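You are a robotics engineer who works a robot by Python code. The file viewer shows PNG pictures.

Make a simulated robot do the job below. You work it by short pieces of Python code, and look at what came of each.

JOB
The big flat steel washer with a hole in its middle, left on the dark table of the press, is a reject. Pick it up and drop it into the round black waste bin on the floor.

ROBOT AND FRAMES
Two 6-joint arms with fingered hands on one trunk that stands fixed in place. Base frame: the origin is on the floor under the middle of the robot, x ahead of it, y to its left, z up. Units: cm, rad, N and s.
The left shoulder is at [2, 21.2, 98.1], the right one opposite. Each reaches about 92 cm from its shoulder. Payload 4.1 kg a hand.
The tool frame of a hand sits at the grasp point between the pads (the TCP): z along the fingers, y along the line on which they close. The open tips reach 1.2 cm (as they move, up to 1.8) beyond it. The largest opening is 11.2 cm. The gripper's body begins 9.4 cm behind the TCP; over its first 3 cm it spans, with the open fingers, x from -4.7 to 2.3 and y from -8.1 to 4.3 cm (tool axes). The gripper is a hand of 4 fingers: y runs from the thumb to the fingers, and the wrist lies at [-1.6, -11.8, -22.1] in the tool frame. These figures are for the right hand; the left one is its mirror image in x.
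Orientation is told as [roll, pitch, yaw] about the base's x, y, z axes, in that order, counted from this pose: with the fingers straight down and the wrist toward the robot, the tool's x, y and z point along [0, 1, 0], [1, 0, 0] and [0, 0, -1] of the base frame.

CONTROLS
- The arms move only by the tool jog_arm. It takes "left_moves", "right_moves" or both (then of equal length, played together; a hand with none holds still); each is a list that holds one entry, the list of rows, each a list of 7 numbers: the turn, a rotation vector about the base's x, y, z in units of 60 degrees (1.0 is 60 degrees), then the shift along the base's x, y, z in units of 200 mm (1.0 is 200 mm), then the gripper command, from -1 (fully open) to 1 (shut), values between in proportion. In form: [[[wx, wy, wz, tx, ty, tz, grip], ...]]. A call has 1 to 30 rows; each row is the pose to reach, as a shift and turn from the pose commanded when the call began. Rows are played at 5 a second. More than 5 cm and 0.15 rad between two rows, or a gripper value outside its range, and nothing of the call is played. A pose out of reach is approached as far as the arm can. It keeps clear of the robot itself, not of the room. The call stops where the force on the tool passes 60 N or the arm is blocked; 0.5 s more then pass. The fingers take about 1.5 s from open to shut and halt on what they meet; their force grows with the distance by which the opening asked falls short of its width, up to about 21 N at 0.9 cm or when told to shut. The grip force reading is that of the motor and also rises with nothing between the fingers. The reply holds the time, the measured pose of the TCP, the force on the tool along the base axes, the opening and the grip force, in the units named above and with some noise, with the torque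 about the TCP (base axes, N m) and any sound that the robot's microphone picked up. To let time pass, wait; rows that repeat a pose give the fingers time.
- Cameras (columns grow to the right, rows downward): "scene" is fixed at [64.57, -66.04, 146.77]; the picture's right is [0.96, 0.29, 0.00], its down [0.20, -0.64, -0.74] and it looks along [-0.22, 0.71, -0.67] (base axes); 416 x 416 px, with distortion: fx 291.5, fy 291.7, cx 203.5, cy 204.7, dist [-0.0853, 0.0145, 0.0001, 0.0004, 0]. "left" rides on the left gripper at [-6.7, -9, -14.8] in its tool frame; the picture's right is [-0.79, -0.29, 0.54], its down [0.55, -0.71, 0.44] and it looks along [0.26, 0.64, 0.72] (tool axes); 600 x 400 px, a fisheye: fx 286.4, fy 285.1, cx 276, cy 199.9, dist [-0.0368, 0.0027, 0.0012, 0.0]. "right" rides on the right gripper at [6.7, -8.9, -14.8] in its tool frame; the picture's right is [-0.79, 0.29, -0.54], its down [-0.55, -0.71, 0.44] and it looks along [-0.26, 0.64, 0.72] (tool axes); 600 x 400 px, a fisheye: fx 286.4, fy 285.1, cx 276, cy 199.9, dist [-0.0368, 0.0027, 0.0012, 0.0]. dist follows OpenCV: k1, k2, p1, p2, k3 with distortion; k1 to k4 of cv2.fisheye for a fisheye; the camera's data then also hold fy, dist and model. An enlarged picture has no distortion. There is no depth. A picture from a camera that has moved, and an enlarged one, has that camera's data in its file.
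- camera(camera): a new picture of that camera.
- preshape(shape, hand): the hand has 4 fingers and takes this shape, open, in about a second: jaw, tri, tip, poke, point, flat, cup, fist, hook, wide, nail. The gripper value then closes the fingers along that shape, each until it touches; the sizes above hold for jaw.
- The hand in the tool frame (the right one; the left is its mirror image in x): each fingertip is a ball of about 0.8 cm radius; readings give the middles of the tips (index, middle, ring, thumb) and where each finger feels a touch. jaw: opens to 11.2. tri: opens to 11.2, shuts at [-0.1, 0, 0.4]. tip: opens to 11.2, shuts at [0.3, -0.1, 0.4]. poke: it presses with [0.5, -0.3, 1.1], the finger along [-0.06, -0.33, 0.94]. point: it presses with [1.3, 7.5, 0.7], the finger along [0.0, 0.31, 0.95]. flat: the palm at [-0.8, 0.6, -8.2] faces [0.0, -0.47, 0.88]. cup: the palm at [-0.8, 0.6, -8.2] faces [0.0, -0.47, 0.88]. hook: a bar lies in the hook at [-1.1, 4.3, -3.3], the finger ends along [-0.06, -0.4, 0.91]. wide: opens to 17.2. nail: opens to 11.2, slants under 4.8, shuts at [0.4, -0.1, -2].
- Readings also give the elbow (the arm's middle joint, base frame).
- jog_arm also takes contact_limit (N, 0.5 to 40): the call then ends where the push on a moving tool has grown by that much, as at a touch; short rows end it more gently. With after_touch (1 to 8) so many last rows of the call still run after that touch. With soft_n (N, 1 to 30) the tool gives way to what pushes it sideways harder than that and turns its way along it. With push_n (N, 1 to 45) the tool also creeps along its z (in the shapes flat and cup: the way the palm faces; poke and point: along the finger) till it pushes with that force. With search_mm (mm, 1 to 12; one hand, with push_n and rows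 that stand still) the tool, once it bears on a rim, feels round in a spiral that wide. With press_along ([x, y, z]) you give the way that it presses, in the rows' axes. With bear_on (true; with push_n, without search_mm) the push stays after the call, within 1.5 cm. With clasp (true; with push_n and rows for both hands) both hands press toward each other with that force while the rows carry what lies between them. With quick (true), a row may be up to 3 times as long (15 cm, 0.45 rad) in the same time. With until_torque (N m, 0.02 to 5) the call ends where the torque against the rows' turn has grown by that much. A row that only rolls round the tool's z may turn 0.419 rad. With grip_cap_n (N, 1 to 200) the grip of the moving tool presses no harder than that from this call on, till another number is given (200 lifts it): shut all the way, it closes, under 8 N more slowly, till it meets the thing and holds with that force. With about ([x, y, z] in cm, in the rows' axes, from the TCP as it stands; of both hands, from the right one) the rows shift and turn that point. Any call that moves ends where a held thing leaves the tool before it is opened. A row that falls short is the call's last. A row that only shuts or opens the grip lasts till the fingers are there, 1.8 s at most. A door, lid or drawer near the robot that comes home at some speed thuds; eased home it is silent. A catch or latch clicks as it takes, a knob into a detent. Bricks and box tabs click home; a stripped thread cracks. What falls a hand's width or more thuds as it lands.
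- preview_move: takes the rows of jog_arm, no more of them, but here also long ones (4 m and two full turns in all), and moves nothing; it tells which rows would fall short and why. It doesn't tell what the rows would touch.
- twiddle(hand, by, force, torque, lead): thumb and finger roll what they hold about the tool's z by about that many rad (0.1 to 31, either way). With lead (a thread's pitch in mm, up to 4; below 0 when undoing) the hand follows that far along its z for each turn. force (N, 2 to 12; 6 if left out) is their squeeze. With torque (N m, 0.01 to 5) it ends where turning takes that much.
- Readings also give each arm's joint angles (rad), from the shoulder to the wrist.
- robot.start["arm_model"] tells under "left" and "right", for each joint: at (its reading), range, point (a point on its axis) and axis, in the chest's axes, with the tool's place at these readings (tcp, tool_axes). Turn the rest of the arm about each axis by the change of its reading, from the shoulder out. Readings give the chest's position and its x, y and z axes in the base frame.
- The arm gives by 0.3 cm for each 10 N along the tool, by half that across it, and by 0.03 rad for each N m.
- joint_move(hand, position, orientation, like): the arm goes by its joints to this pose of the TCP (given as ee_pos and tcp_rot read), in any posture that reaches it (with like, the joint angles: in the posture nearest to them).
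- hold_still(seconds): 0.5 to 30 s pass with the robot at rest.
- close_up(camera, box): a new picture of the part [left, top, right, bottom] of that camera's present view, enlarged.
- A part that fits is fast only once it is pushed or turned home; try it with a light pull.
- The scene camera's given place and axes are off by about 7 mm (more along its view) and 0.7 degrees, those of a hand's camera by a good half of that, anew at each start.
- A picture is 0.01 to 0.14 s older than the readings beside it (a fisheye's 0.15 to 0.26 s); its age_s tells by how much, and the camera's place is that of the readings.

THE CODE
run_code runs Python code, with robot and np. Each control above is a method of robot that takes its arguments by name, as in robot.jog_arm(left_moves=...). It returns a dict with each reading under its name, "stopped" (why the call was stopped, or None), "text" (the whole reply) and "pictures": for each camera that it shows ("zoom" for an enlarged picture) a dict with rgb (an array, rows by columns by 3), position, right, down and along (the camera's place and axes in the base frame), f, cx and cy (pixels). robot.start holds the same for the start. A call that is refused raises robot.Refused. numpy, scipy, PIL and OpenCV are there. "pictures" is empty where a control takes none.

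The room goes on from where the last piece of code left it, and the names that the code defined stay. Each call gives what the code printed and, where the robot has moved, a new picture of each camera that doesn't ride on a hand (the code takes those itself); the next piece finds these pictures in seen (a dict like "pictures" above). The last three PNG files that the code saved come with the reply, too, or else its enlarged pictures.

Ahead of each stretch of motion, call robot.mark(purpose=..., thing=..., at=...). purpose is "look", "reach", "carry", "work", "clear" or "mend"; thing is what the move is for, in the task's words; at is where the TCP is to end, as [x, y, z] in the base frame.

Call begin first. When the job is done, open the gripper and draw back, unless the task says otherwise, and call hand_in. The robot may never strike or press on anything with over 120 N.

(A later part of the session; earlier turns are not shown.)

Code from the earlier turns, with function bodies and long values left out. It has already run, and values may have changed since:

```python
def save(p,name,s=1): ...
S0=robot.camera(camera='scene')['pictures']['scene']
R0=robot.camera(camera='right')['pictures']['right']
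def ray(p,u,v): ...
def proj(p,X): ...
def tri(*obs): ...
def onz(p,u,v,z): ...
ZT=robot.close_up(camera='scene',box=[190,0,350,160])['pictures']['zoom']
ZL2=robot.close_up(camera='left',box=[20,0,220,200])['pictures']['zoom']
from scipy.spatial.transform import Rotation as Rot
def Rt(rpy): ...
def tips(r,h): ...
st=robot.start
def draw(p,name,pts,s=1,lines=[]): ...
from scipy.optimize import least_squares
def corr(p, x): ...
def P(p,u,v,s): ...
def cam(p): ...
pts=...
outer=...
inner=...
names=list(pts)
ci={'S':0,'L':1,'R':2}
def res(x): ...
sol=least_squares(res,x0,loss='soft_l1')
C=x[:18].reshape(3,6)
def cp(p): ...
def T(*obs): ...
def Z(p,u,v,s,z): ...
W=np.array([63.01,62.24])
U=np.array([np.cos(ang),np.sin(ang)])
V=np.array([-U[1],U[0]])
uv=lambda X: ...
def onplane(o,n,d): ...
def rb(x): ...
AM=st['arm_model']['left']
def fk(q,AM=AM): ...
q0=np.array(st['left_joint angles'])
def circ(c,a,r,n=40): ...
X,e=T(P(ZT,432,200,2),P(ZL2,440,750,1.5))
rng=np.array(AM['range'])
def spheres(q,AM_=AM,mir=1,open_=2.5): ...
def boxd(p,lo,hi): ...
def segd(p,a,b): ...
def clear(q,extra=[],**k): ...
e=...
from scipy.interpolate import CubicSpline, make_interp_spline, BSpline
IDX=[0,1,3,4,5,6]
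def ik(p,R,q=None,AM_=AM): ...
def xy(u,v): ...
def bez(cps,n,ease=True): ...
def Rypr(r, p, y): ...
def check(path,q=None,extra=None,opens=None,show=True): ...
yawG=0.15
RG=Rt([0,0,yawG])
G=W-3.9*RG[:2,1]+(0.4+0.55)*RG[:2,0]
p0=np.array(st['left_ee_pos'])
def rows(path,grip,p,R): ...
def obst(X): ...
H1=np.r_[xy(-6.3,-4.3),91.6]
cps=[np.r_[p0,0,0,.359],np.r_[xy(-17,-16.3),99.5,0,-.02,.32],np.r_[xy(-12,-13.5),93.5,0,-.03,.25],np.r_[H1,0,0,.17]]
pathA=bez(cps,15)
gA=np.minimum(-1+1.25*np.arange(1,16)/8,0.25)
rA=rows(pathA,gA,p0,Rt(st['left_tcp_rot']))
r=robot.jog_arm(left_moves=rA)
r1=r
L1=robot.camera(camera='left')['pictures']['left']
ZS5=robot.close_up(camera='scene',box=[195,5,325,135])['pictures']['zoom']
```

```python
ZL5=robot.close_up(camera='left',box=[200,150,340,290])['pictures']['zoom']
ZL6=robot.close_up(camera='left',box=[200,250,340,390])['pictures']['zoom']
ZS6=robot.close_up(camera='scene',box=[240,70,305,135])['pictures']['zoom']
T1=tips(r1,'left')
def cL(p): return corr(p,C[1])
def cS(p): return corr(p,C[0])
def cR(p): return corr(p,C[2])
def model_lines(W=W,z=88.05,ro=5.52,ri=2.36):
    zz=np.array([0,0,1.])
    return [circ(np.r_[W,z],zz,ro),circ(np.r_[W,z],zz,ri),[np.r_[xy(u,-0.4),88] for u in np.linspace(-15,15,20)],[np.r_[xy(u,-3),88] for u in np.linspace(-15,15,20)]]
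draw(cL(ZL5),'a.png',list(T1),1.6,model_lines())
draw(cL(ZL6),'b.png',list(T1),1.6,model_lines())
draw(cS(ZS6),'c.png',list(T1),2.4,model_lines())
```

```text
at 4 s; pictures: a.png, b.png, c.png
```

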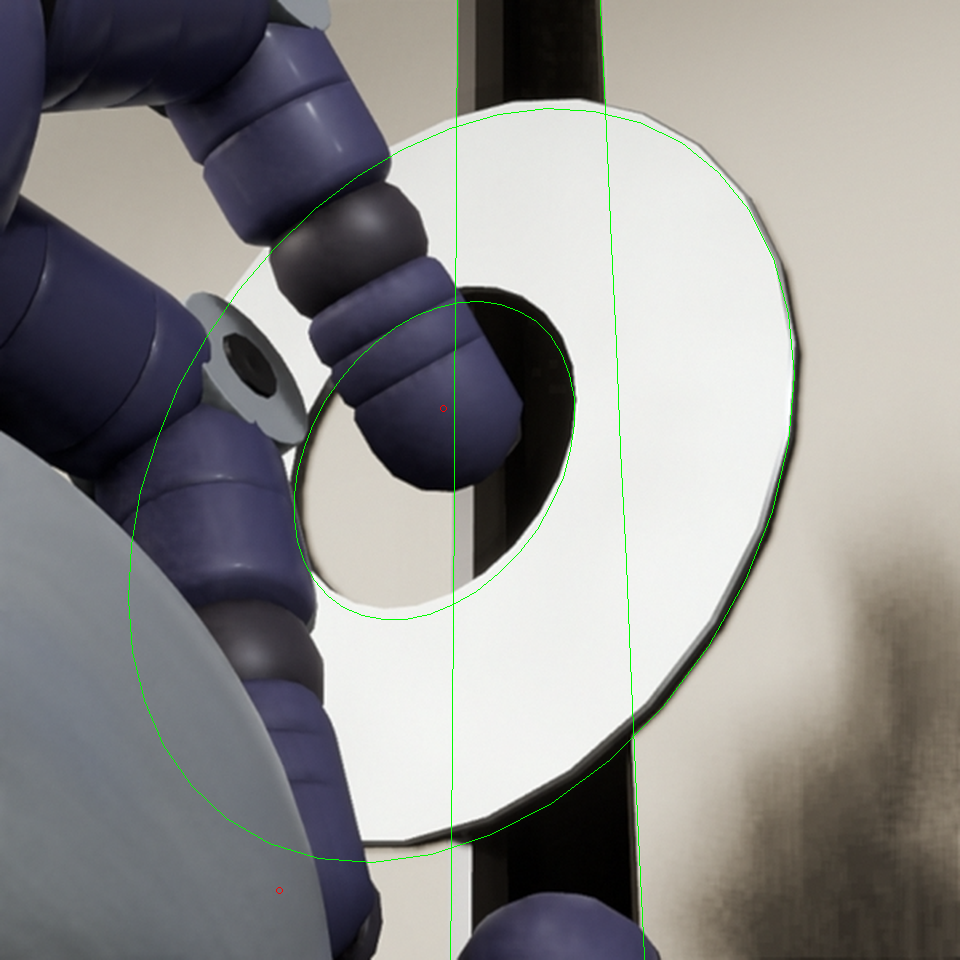

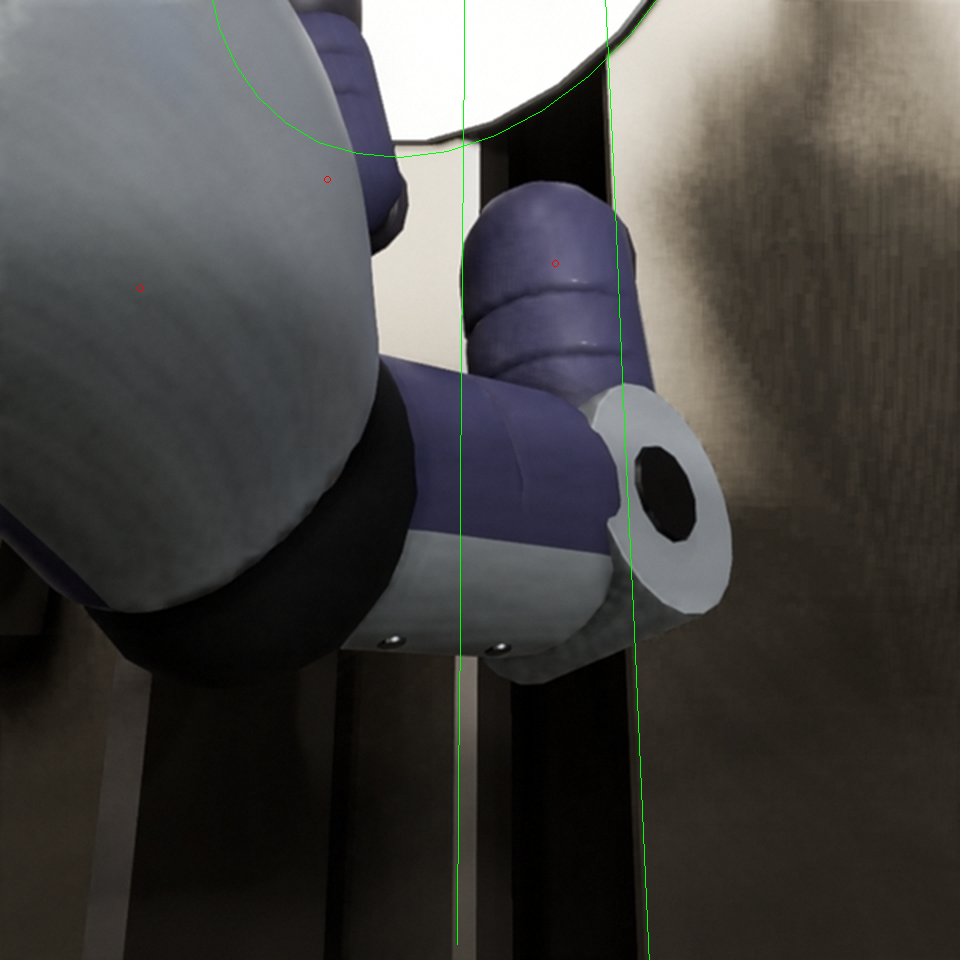

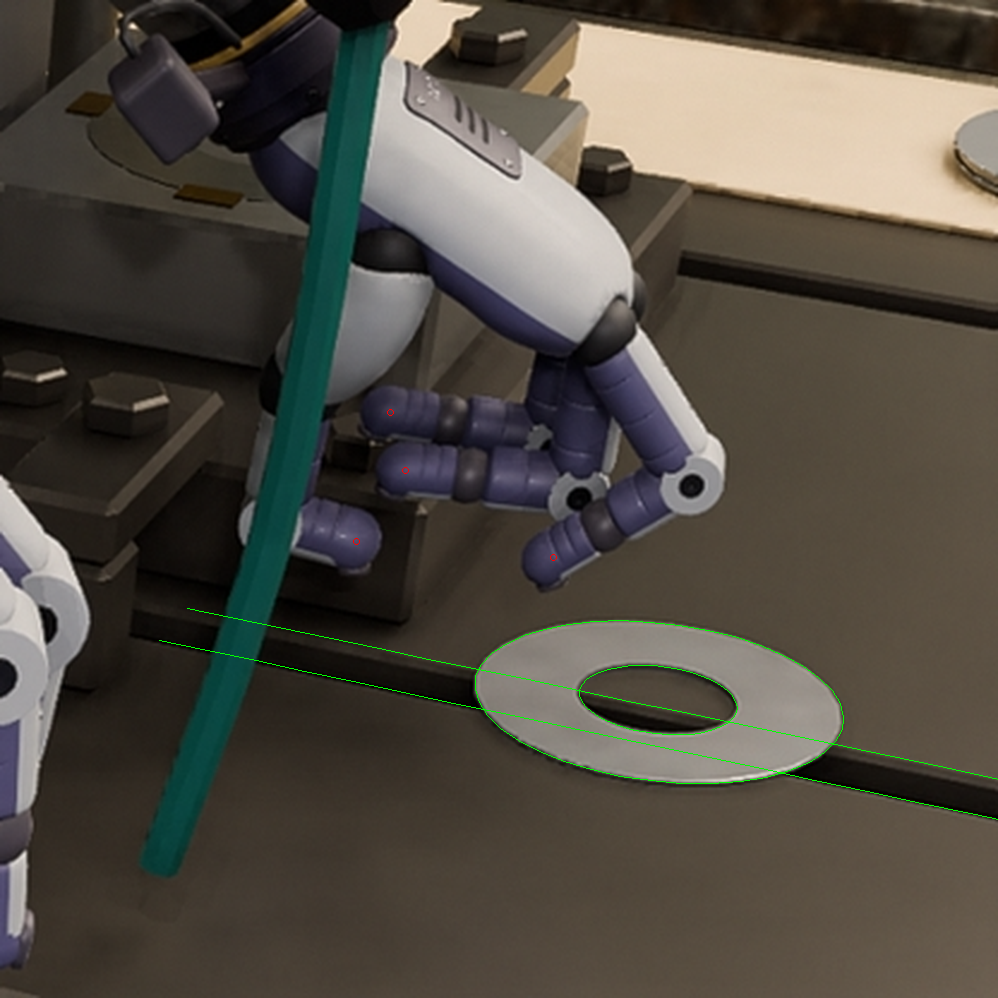

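```python
ZL7=robot.close_up(camera='left',box=[230,70,330,170])['pictures']['zoom'];save(ZL7,'a.png',1.5)
ZL8=robot.close_up(camera='left',box=[410,0,510,100])['pictures']['zoom'];save(ZL8,'b.png',1.5)
ZS7=robot.close_up(camera='scene',box=[252,92,288,128])['pictures']['zoom'];save(ZS7,'c.png',2.4)
```

```text
at 4 s; pictures: a.png, b.png, c.png
```

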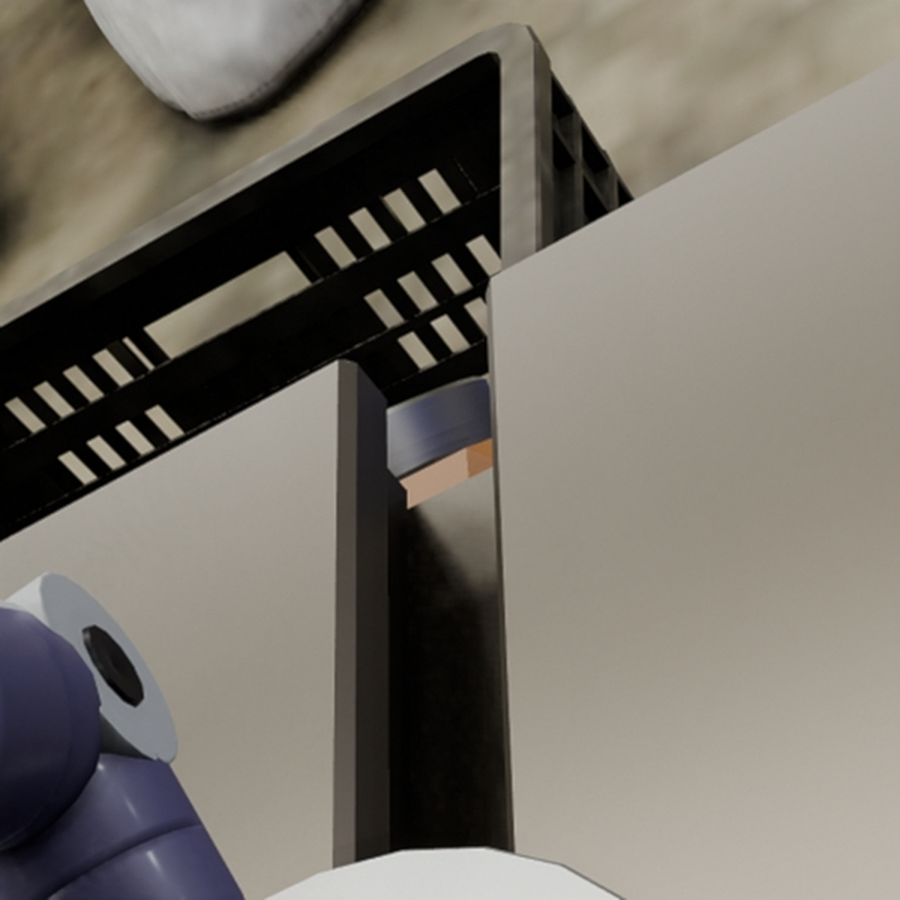

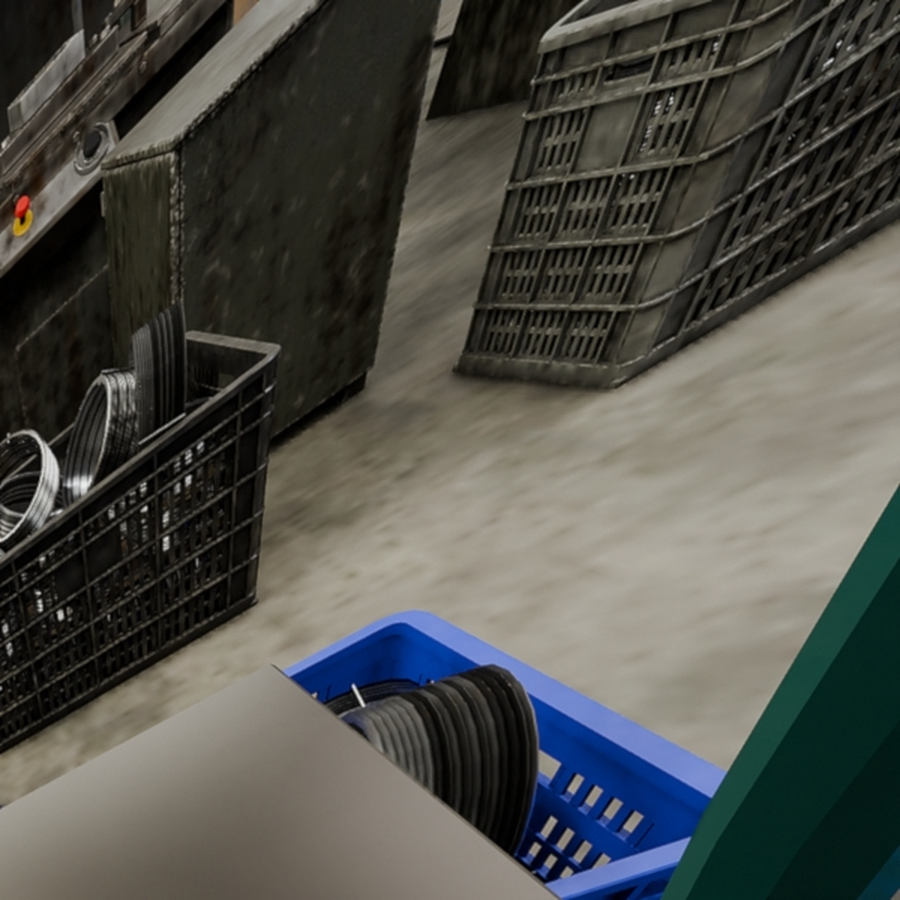

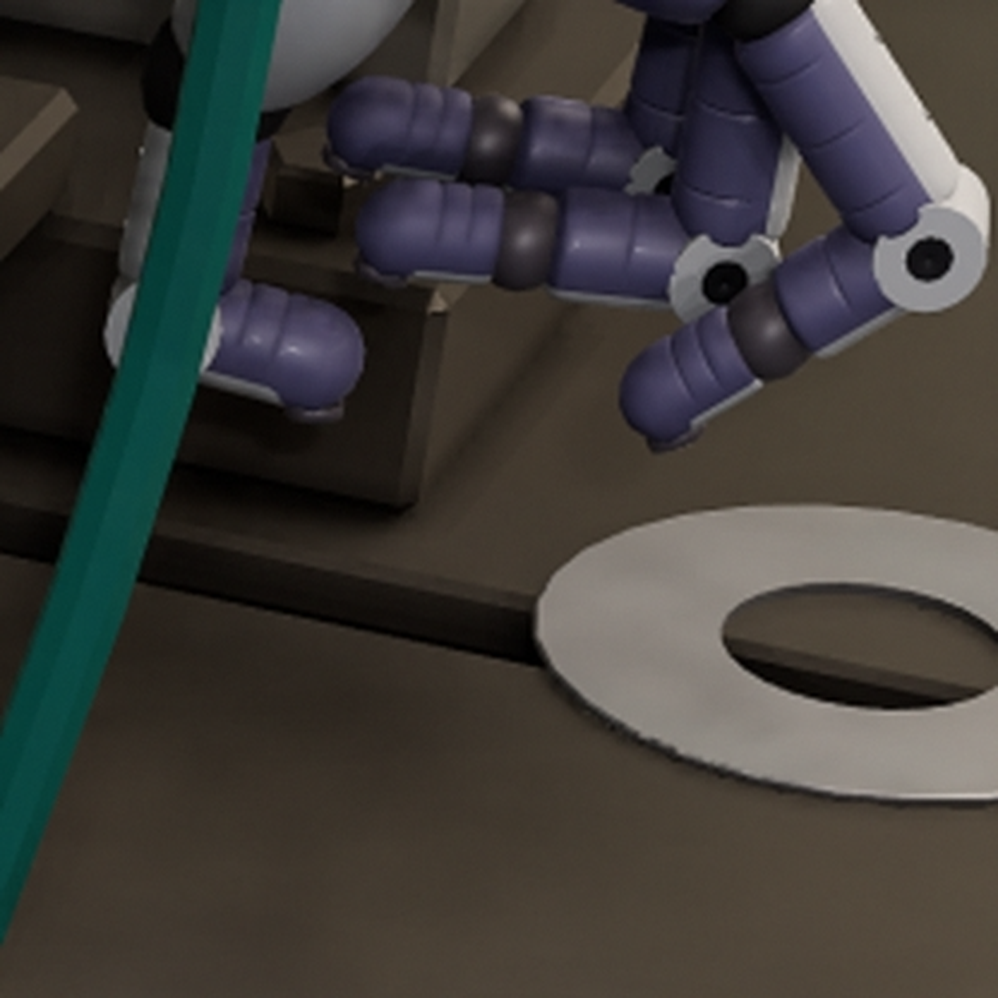

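```python
def cam(p):
    if np.linalg.norm(np.array(p['position'])-S0['position'])<1: return 'S'
    if np.linalg.norm(np.array(p['position'])-R0['position'])<1: return 'R'
    return 'L'
pts['corner'].append(P(ZL8,272,665,1.5));pts['slotn'].append(P(ZL7,493,277,1.5));pts['slotf'].append(P(ZL7,339,360,1.5))
pts['dieb'].append(P(ZS7,412,507,2.4))
outer+=[P(ZL5,*a,1.6) for a in [(550,99),(670,131),(765,232),(796,360),(770,505),(680,665),(530,793),(385,841),(420,135)]]
inner+=[P(ZL5,*a,1.6) for a in [(480,287),(555,322),(576,400),(540,512),(470,582),(390,607),(320,578),(298,480)]]
known2=[(P(ZL5,440,408,1.6),T1[0]),(P(ZL6,547,266,1.6),T1[3]),(P(ZS7,667,398,2.4),T1[0]),(P(ZS7,315,356,2.4),T1[3]),(P(ZS7,403,230,2.4),T1[1]),(P(ZS7,374,124,2.4),T1[2])]
def res2(x):
    r=list(res(x));Cc=x[:18].reshape(3,6)
    for o,Xp in known2:
        a,d=ray(corr(o[0],Cc[ci[cam(o[0])]]),o[1],o[2]);v=Xp-a;r+=list((v-d*(v@d))/0.12)
    return np.array(r)
sol=least_squares(res2,sol.x,loss='soft_l1')
x=sol.x;C=x[:18].reshape(3,6);print(sol.cost,len(sol.fun));print(C.round(2))
for n,Xp in zip(names,x[18:-8].reshape(-1,3)):print(n,Xp.round(2))
print(x[-8:].round(2));cov=np.linalg.inv(sol.jac.T@sol.jac);print(np.sqrt(np.diag(cov))[-8:].round(2))
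zw=x[-6]
oo=np.array([onz(cL(o[0]),o[1],o[2],zw) for o in outer[-9:]]);ii=np.array([onz(cL(o[0]),o[1],o[2],zw) for o in inner[-8:]])
sw=least_squares(lambda y:np.r_[np.linalg.norm(oo[:,:2]-y[:2],axis=1)-y[2],np.linalg.norm(ii[:,:2]-y[:2],axis=1)-y[3]],[63,62,5.5,2.3]);print(sw.x,np.abs(sw.fun).max())
W1=sw.x[:2]
uv1=lambda X:np.r_[(np.array(X)[:2]-W1)@U,(np.array(X)[:2]-W1)@V,X[2]].round(2)
print('slot',[uv1(Z(ZL5,*a,1.6,zw-0.12)) for a in [(459,60),(453,585),(452,900),(600,50),(637,850)]])
print('die',uv1(x[18:-8].reshape(-1,3)[names.index('dieb')]))
ft=np.array(r1['left_fingertips'])
yawG=0.13;RG=Rt([0,0,yawG])
a=RG@ft[0];b=RG@ft[3];mid=(a+b)/2;d=(a-b)[:2]/np.linalg.norm((a-b)[:2]);nrm=np.array([-d[1],d[0]])
G=W1-3.9*d+0.42*nrm-mid[:2]
print('G',G,'tips',[uv1(np.r_[G,87.1]+RG@f) for f in ft])
cps=[np.r_[H1,0,0,.17],np.r_[(H1[:2]*.25+G*.75),90.8,0,0,.14],np.r_[G,89.8,0,0,yawG],np.r_[G,88.0,0,0,yawG]]
pathB=bez(cps,7);out=check(pathB,np.array(r1['left_joint angles']))
```

```text
24.46203326730858 237
[[-0.72  0.2  -0.42 -0.38  0.27  0.54]
 [ 0.1  -0.11  0.11 -0.43 -0.35  0.27]
 [-0.61  0.52 -0.13  0.29 -0.28  0.29]]
corner [73.66 34.43 87.97]
slotn [77.42 56.69 88.07]
slotf [77.82 59.27 88.02]
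dieb [55.06 65.24 88.04]
hose [50.93 43.15 89.99]
b1 [68.78 34.48 84.16]
b2 [50.69 37.55 84.12]
red [92.48 82.67 82.13]
ramb [ 57.64  53.15 123.41]
ramt [ 56.95  52.65 129.45]
ringtop [ 53.02  44.86 122.11]
[63.1  62.07 88.18  5.49  2.36  0.03 -0.14 -0.17]
[0.07 0.09 0.09 0.03 0.03 0.1  0.1  0.11]
[63.11274066 62.04415171  5.43857077  2.35885143] 0.04894347340983485
slot [array([ 6.69, -0.34, 88.06]), array([-2.17, -0.31, 88.06]), array([-6.24, -0.33, 88.06]), array([ 5.71, -2.86, 88.06]), array([-6.06, -2.87, 88.06])]
die [-8.47  1.83 88.04]
G [59.17453506 63.00110328] tips [array([-1.1 ,  0.25, 89.09]), array([-5.96,  0.92, 90.58]), array([-6.94,  2.3 , 91.63]), array([-6.73, -0.65, 88.88])]
0 [56.42 59.46 91.48  0.    0.    0.17] 0.0 {'ram': (2.5, 'fore'), 'plate': (3.8, 'wrist'), 'ring': (2.3, 'cap'), 'clamp': (3.6, 'thumb'), 'table': (2.6, 'thumb')}
1 [56.98 60.18 91.25  0.    0.    0.16] 0.0 {'ram': (2.4, 'fore'), 'plate': (3.3, 'wrist'), 'ring': (2.4, 'cap'), 'table': (2.4, 'fing')}
2 [57.69 61.09 90.87  0.    0.    0.15] 0.0 {'ram': (2.4, 'fore'), 'plate': (2.7, 'wrist'), 'ring': (2.8, 'cap'), 'diebase': (3.4, 'thumb'), 'table': (2.0, 'thumb')}
3 [58.41 62.01 90.28  0.    0.    0.14] 0.0 {'ram': (2.7, 'fore'), 'plate': (2.5, 'wrist'), 'ring': (3.4, 'cap'), 'diebase': (2.5, 'thumb'), 'table': (1.4, 'thumb')}
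4 [58.94 62.7  89.44  0.    0.    0.13] 0.0 {'ram': (3.2, 'elbow'), 'plate': (2.8, 'wrist'), 'diebase': (1.5, 'thumb'), 'table': (0.6, 'fing')}
5 [59.15 62.97 88.56  0.    0.    0.13] 0.0 {'ram': (3.4, 'elbow'), 'plate': (3.5, 'wrist'), 'diebase': (1.2, 'thumb'), 'table': (-0.3, 'thumb')}
6 [59.17 63.   88.    0.    0.    0.13] 0.0 {'ram': (3.6, 'elbow'), 'diebase': (1.1, 'thumb'), 'table': (-0.8, 'fing')}
at 4 s; pictures: none, as the robot has not moved
```

```python
rr=robot.camera(camera='left');print(rr['text'][:400])
pc=np.array(rr.get('left_ee_pos',r1['left_ee_pos']));Rc=Rt(rr.get('left_tcp_rot',r1['left_tcp_rot']))
cps=[np.r_[pc,0,0,.168],np.r_[(pc[:2]*.25+G*.75),90.8,0,0,.14],np.r_[G,89.8,0,0,yawG],np.r_[G,87.8,0,0,yawG]]
pathB=bez(cps,8)
robot.mark(purpose='reach',thing='the big flat steel washer',at=[float(a) for a in np.r_[G,87.2]])
r=robot.jog_arm(left_moves=rows(pathB,0.25,pc,Rc));r2=r
def brief(r): print(r['stopped'],{k:r[k] for k in r if k.startswith('left') or k=='time_s'})
brief(r)
T2=tips(r,'left');print([uv1(t) for t in T2])
L2=robot.camera(camera='left')['pictures']['left']
ZL9=robot.close_up(camera='left',box=[200,180,360,340])['pictures']['zoom']
ZS8=robot.close_up(camera='scene',box=[258,90,302,134])['pictures']['zoom']
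def model_lines(W=W1,z=88.18,ro=5.44,ri=2.36):
    zz=np.array([0,0,1.]);return [circ(np.r_[W,z],zz,ro),circ(np.r_[W,z],zz,ri)]
draw(cL(ZL9),'a.png',list(T2),1.6,model_lines())
draw(cS(ZS8),'b.png',list(T2),2.4,model_lines())
save(L2,'c.png',2)
```

```text
taken
None {'time_s': 6.4, 'left_ee_pos': [58.91, 63.07, 87.74], 'left_tcp_rot': [0.001, 0.003, 0.131], 'left_ft_force': [0.5, -1.4, 1.2], 'left_moment': [-0.03, -0.01, 0.05], 'left_width': 4.24, 'left_grasp_force': 0.1, 'left_shape': 'nail', 'left_fingertips': [[-0.9, 2.8, -1.99], [1.15, -1.65, -3.48], [2.76, -2.19, -4.53], [-0.12, -2.85, -1.78]], 'left_joint angles': [0.557, 0.771, 0.0, 0.873, 0.028, 0.737, -0.555], 'left_elbow': [26.27, 43.74, 115.58], "left joints allow a turn about the tool's z of": [0.175, -0.175]}
[array([-1.37,  0.28, 89.72]), array([-6.22,  0.94, 91.23]), array([-7.2 ,  2.32, 92.28]), array([-7.  , -0.63, 89.53])]
at 6 s; pictures: scene, a.png, b.png, c.png
```

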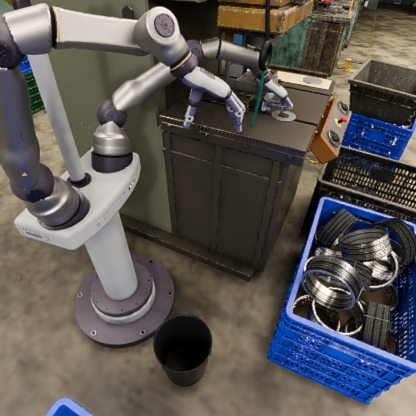

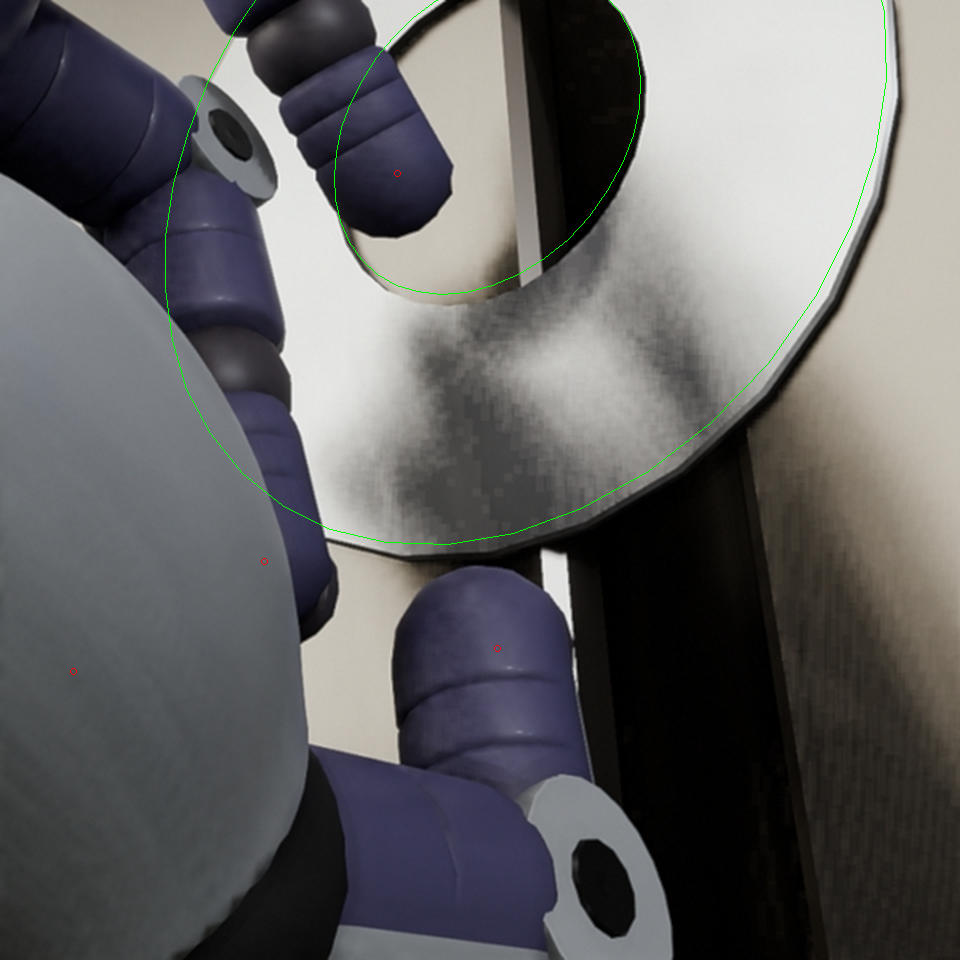

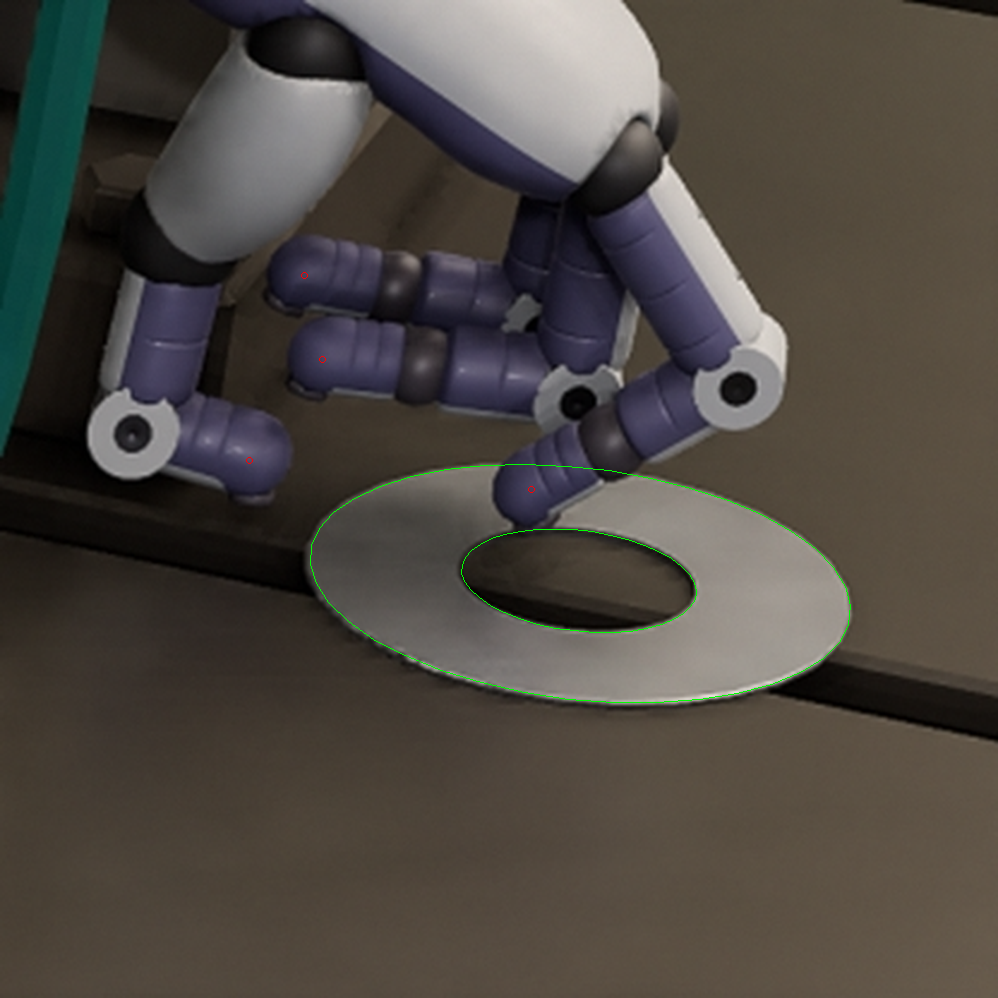

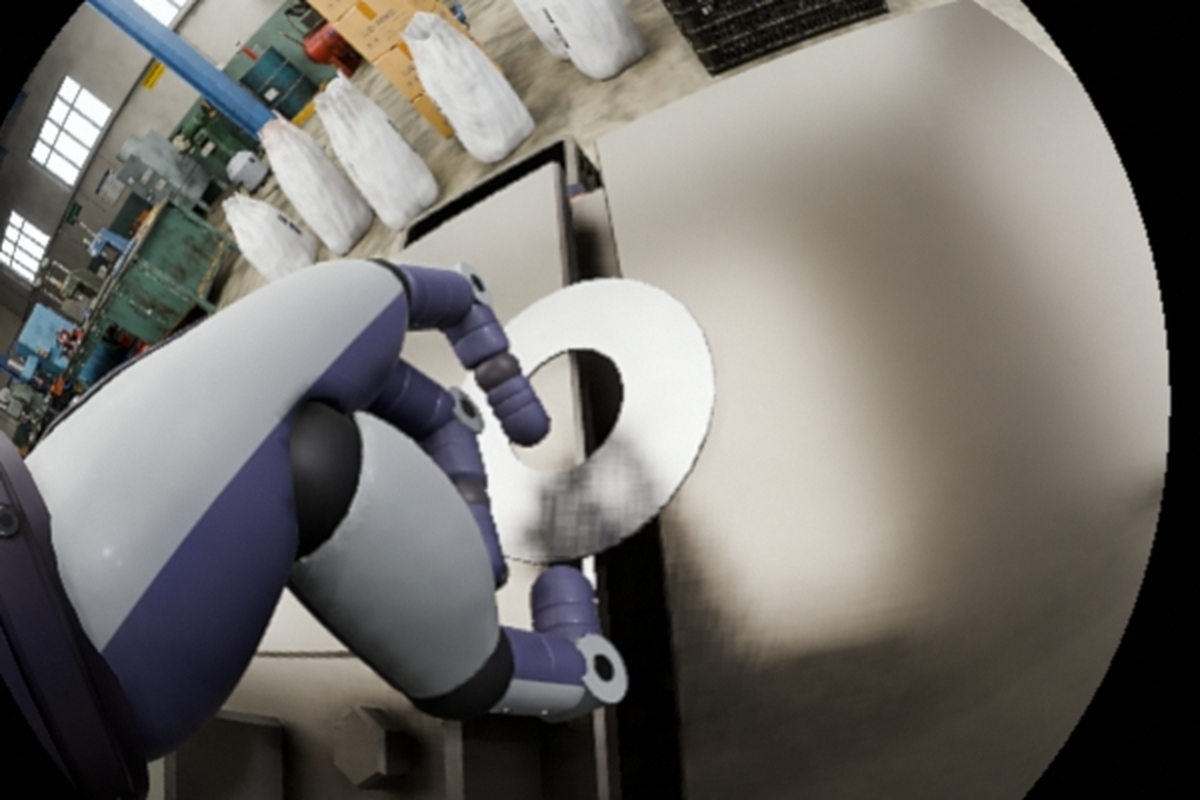

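```python
dxy=0.18*U
rw=[[0,0,0,dxy[0]/20,dxy[1]/20,-0.3/20,0.25]]*5
r=robot.jog_arm(left_moves=[[[float(a) for a in w] for w in rw]],push_n=3);brief(r);r3=r
print([l for l in r['text'].split('\n') if not l.startswith(('right','chest'))])
T3=tips(r,'left');print([uv1(t) for t in T3])
ZL10=robot.close_up(camera='left',box=[200,180,360,340])['pictures']['zoom']
ZS9=robot.close_up(camera='scene',box=[258,90,302,134])['pictures']['zoom']
draw(cL(ZL10),'a.png',list(T3),1.6,model_lines())
draw(cS(ZS9),'b.png',list(T3),2.4,model_lines())
```

```text
None {'time_s': 7.8, 'left_ee_pos': [59.05, 63.0, 86.97], 'left_tcp_rot': [0.003, 0.003, 0.131], 'left_ft_force': [-0.7, -0.3, 3.8], 'left_mean force': [0.12, 0.36, 1.3], 'left_moment': [0.01, 0.1, 0.0], 'left_width': 4.22, 'left_grasp_force': 0.1, 'left_shape': 'nail', 'left_fingertips': [[-0.9, 2.8, -1.99], [1.15, -1.65, -3.48], [2.76, -2.19, -4.53], [-0.06, -2.76, -1.79]], 'left_touch': [None, None, None, [0.33, -3.14, -0.97]], 'left_joint angles': [0.559, 0.785, 0.0, 0.871, 0.026, 0.724, -0.555], 'left_elbow': [26.37, 43.86, 115.22], "left joints allow a turn about the tool's z of": [0.175, -0.175]}
['time_s: 7.8', 'left_ee_pos: [59.05, 63.0, 86.97]', 'left_tcp_rot: [0.003, 0.003, 0.131]', 'left_ft_force: [-0.7, -0.3, 3.8]', 'left_mean force: [0.12, 0.36, 1.3]', 'left_moment: [0.01, 0.1, 0.0]', 'left_width: 4.22', 'left_grasp_force: 0.1', 'left_shape: nail', 'left_fingertips: [[-0.9, 2.8, -1.99], [1.15, -1.65, -3.48], [2.76, -2.19, -4.53], [-0.06, -2.76, -1.79]]', 'left_touch: [-, -, -, [0.33, -3.14, -0.97]]', 'left_joint angles: [0.559, 0.785, 0.0, 0.871, 0.026, 0.724, -0.555]', 'left_elbow: [26.37, 43.86, 115.22]', "left joints allow a turn about the tool's z of: [0.175, -0.175]"]
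[array([-1.22,  0.23, 88.95]), array([-6.07,  0.89, 90.46]), array([-7.05,  2.27, 91.51]), array([-6.78, -0.59, 88.77])]
at 8 s; pictures: scene, a.png, b.png
```

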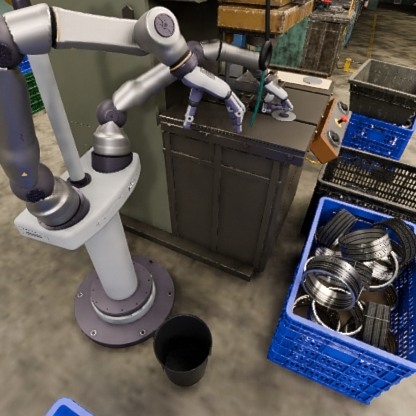

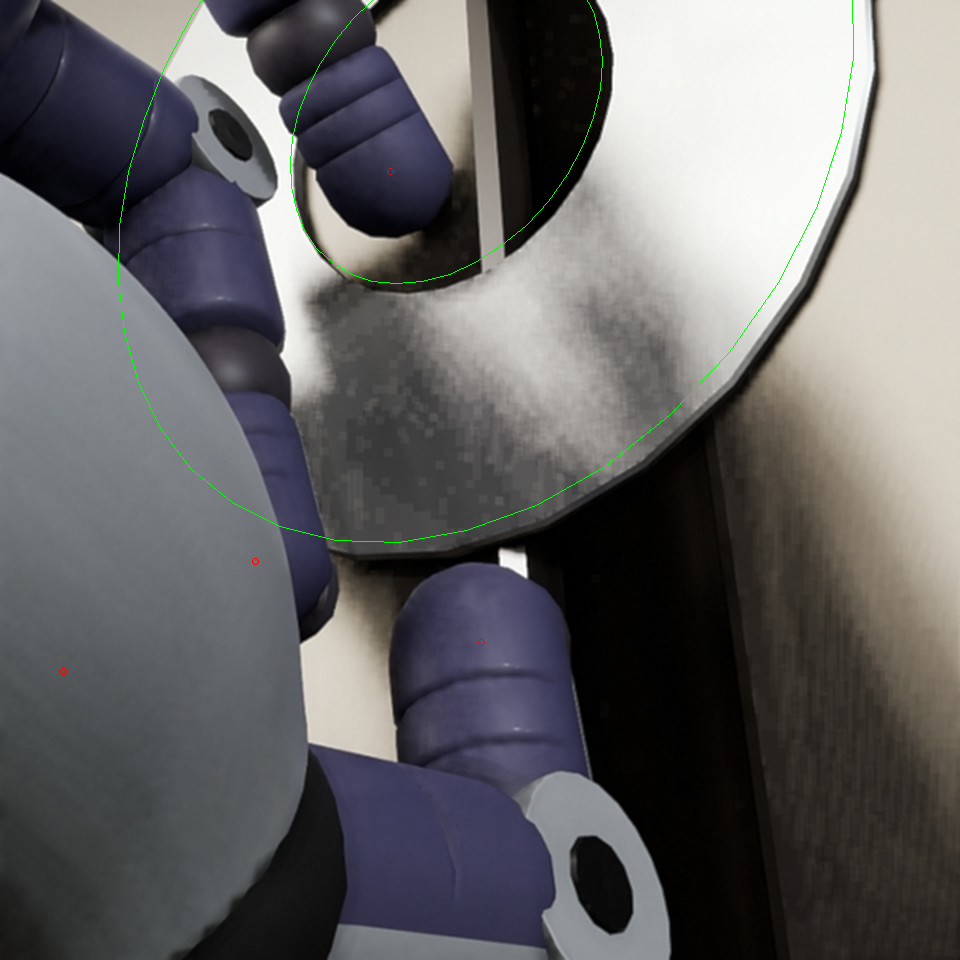

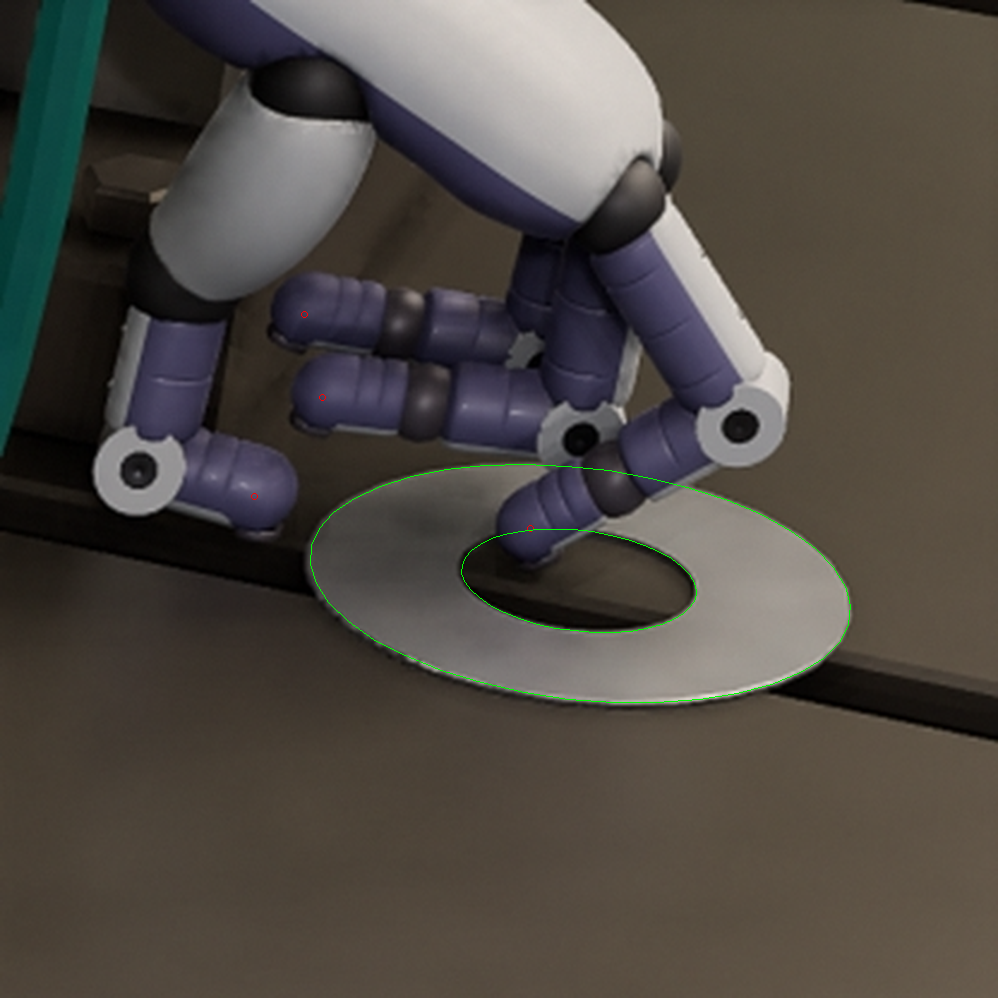

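```python
pc=np.array(r3['left_ee_pos']);off=T3[0]-pc
rw=[]
for k in (0.35,0.75,1,1,1,1):
    Rz=Rot.from_rotvec([0,0,0.09*k]).as_matrix()
    sh=off-Rz@off+np.r_[(-0.15*V+0.05*U)*k,0]
    rw.append([0,0,0.09*k/(np.pi/3),sh[0]/20,sh[1]/20,0,0.25])
r=robot.jog_arm(left_moves=[[[float(a) for a in w] for w in rw]],push_n=3);brief(r);r4=r
T4=tips(r,'left');print([uv1(t) for t in T4])
ZL10=robot.close_up(camera='left',box=[200,180,360,340])['pictures']['zoom']
ZS9=robot.close_up(camera='scene',box=[258,90,302,134])['pictures']['zoom']
draw(cL(ZL10),'a.png',list(T4),1.6,model_lines())
draw(cS(ZS9),'b.png',list(T4),2.4,model_lines())
```

```text
None {'time_s': 9.6, 'left_ee_pos': [59.16, 62.52, 86.92], 'left_tcp_rot': [0.002, 0.004, 0.219], 'left_ft_force': [0.2, 0.3, 1.1], 'left_mean force': [0.04, 0.68, 2.14], 'left_moment': [0.0, -0.05, -0.02], 'left_width': 4.29, 'left_grasp_force': 0.1, 'left_shape': 'nail', 'left_fingertips': [[-0.9, 2.8, -1.99], [1.15, -1.65, -3.48], [2.76, -2.19, -4.53], [-0.13, -2.91, -1.74]], 'left_touch': [[-1.31, 2.54, -1.08], None, None, None], 'left_joint angles': [0.538, 0.75, 0.0, 0.984, -0.075, 0.627, -0.393], 'left_elbow': [26.28, 43.03, 116.34], "left joints allow a turn about the tool's z of": [0.349, 0.0]}
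[array([-1.04,  0.03, 88.9 ]), array([-5.92,  0.27, 90.41]), array([-7.02,  1.56, 91.46]), array([-6.62, -1.39, 88.67])]
at 10 s; pictures: scene, a.png, b.png
```

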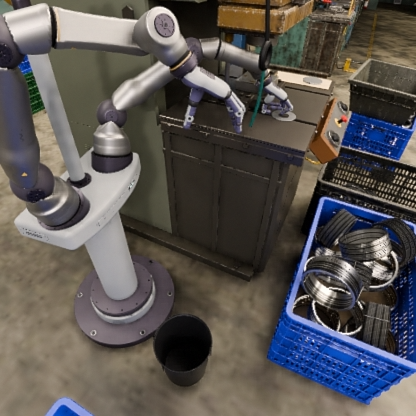

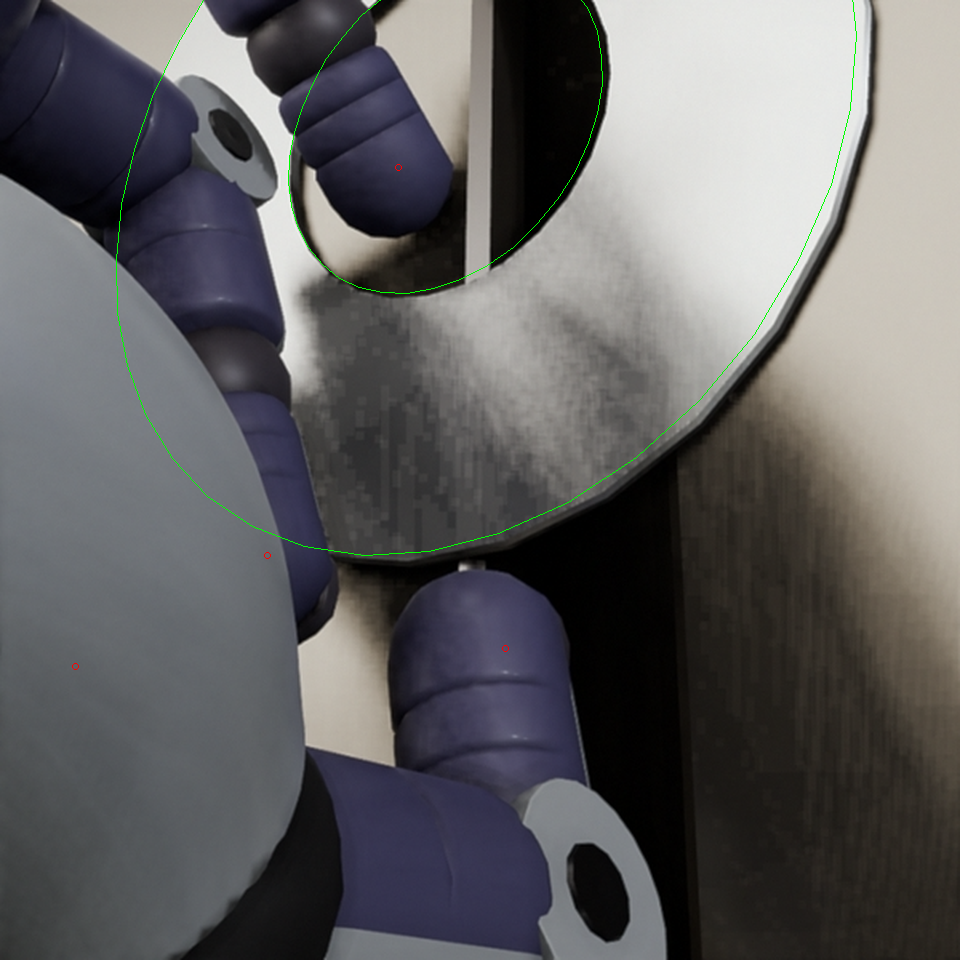

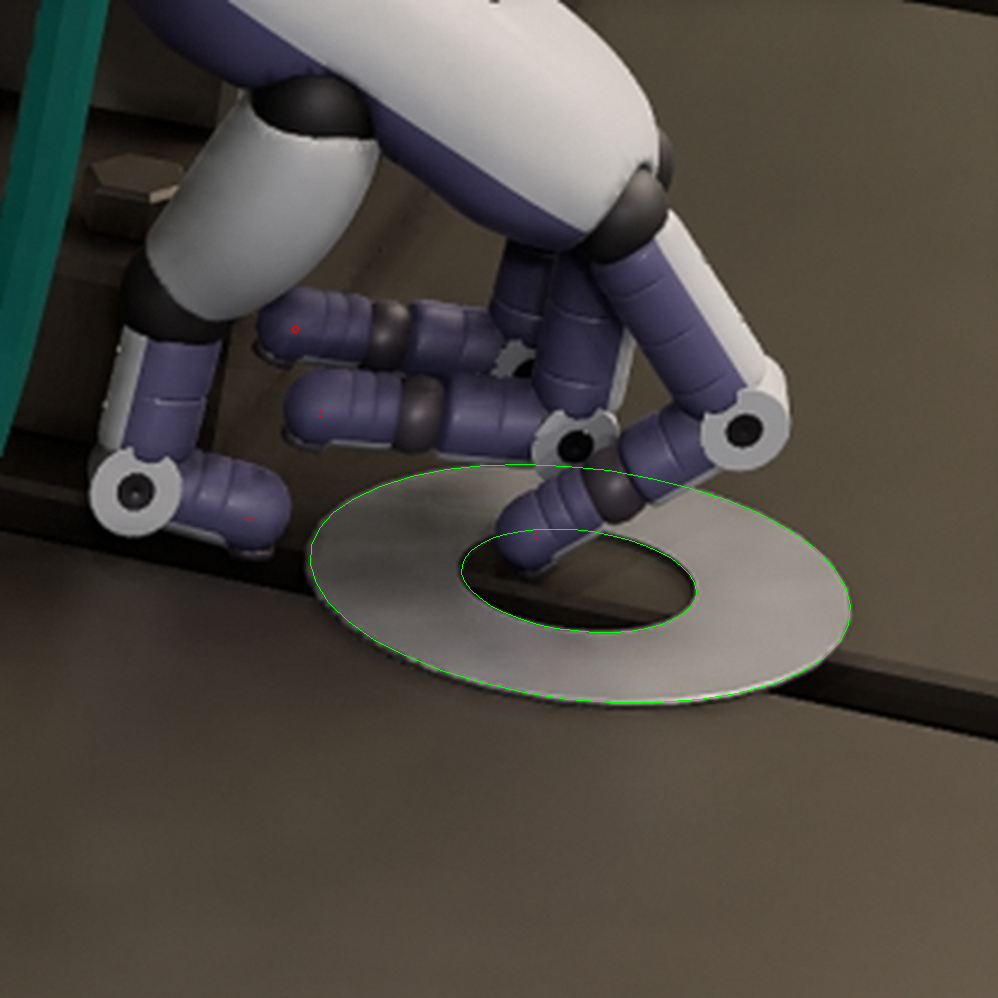

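```python
r=robot.jog_arm(left_moves=[[[0,0,0,0,0,0,1.0]]*3],push_n=3,grip_cap_n=5);brief(r);r5=r
print([l for l in r['text'].split('\n') if not l.startswith(('right','chest','left'))])
T5=tips(r,'left');print([uv1(t) for t in T5])
ZL10=robot.close_up(camera='left',box=[200,180,360,340])['pictures']['zoom']
ZS9=robot.close_up(camera='scene',box=[258,90,302,134])['pictures']['zoom']
draw(cL(ZL10),'a.png',list(T5),1.6,model_lines())
draw(cS(ZS9),'b.png',list(T5),2.4,model_lines())
```

```text
None {'time_s': 12.1, 'left_ee_pos': [58.97, 62.64, 86.74], 'left_tcp_rot': [0.002, 0.003, 0.219], 'left_ft_force': [1.1, 0.0, 3.0], 'left_mean force': [-0.03, -0.01, 2.44], 'left_moment': [0.01, 0.04, 0.04], 'left_width': 2.14, 'left_grasp_force': 5.3, 'left_shape': 'nail', 'left_fingertips': [[-0.73, 1.76, -1.93], [1.07, -1.93, -4.33], [2.69, -2.27, -5.29], [-0.12, -1.54, -2.17]], 'left_touch': [[-0.67, 1.56, -1.15], None, None, [0.09, -1.38, -1.35]], 'left_joint angles': [0.538, 0.75, 0.0, 0.986, -0.075, 0.623, -0.393], 'left_elbow': [25.86, 43.05, 116.46], "left joints allow a turn about the tool's z of": [0.349, 0.0]}
['time_s: 12.1']
[array([-2.27, -0.11, 88.66]), array([-6.36,  0.17, 91.08]), array([-7.28,  1.55, 92.04]), array([-5.56, -0.78, 88.91])]
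at 12 s; pictures: scene, a.png, b.png
```

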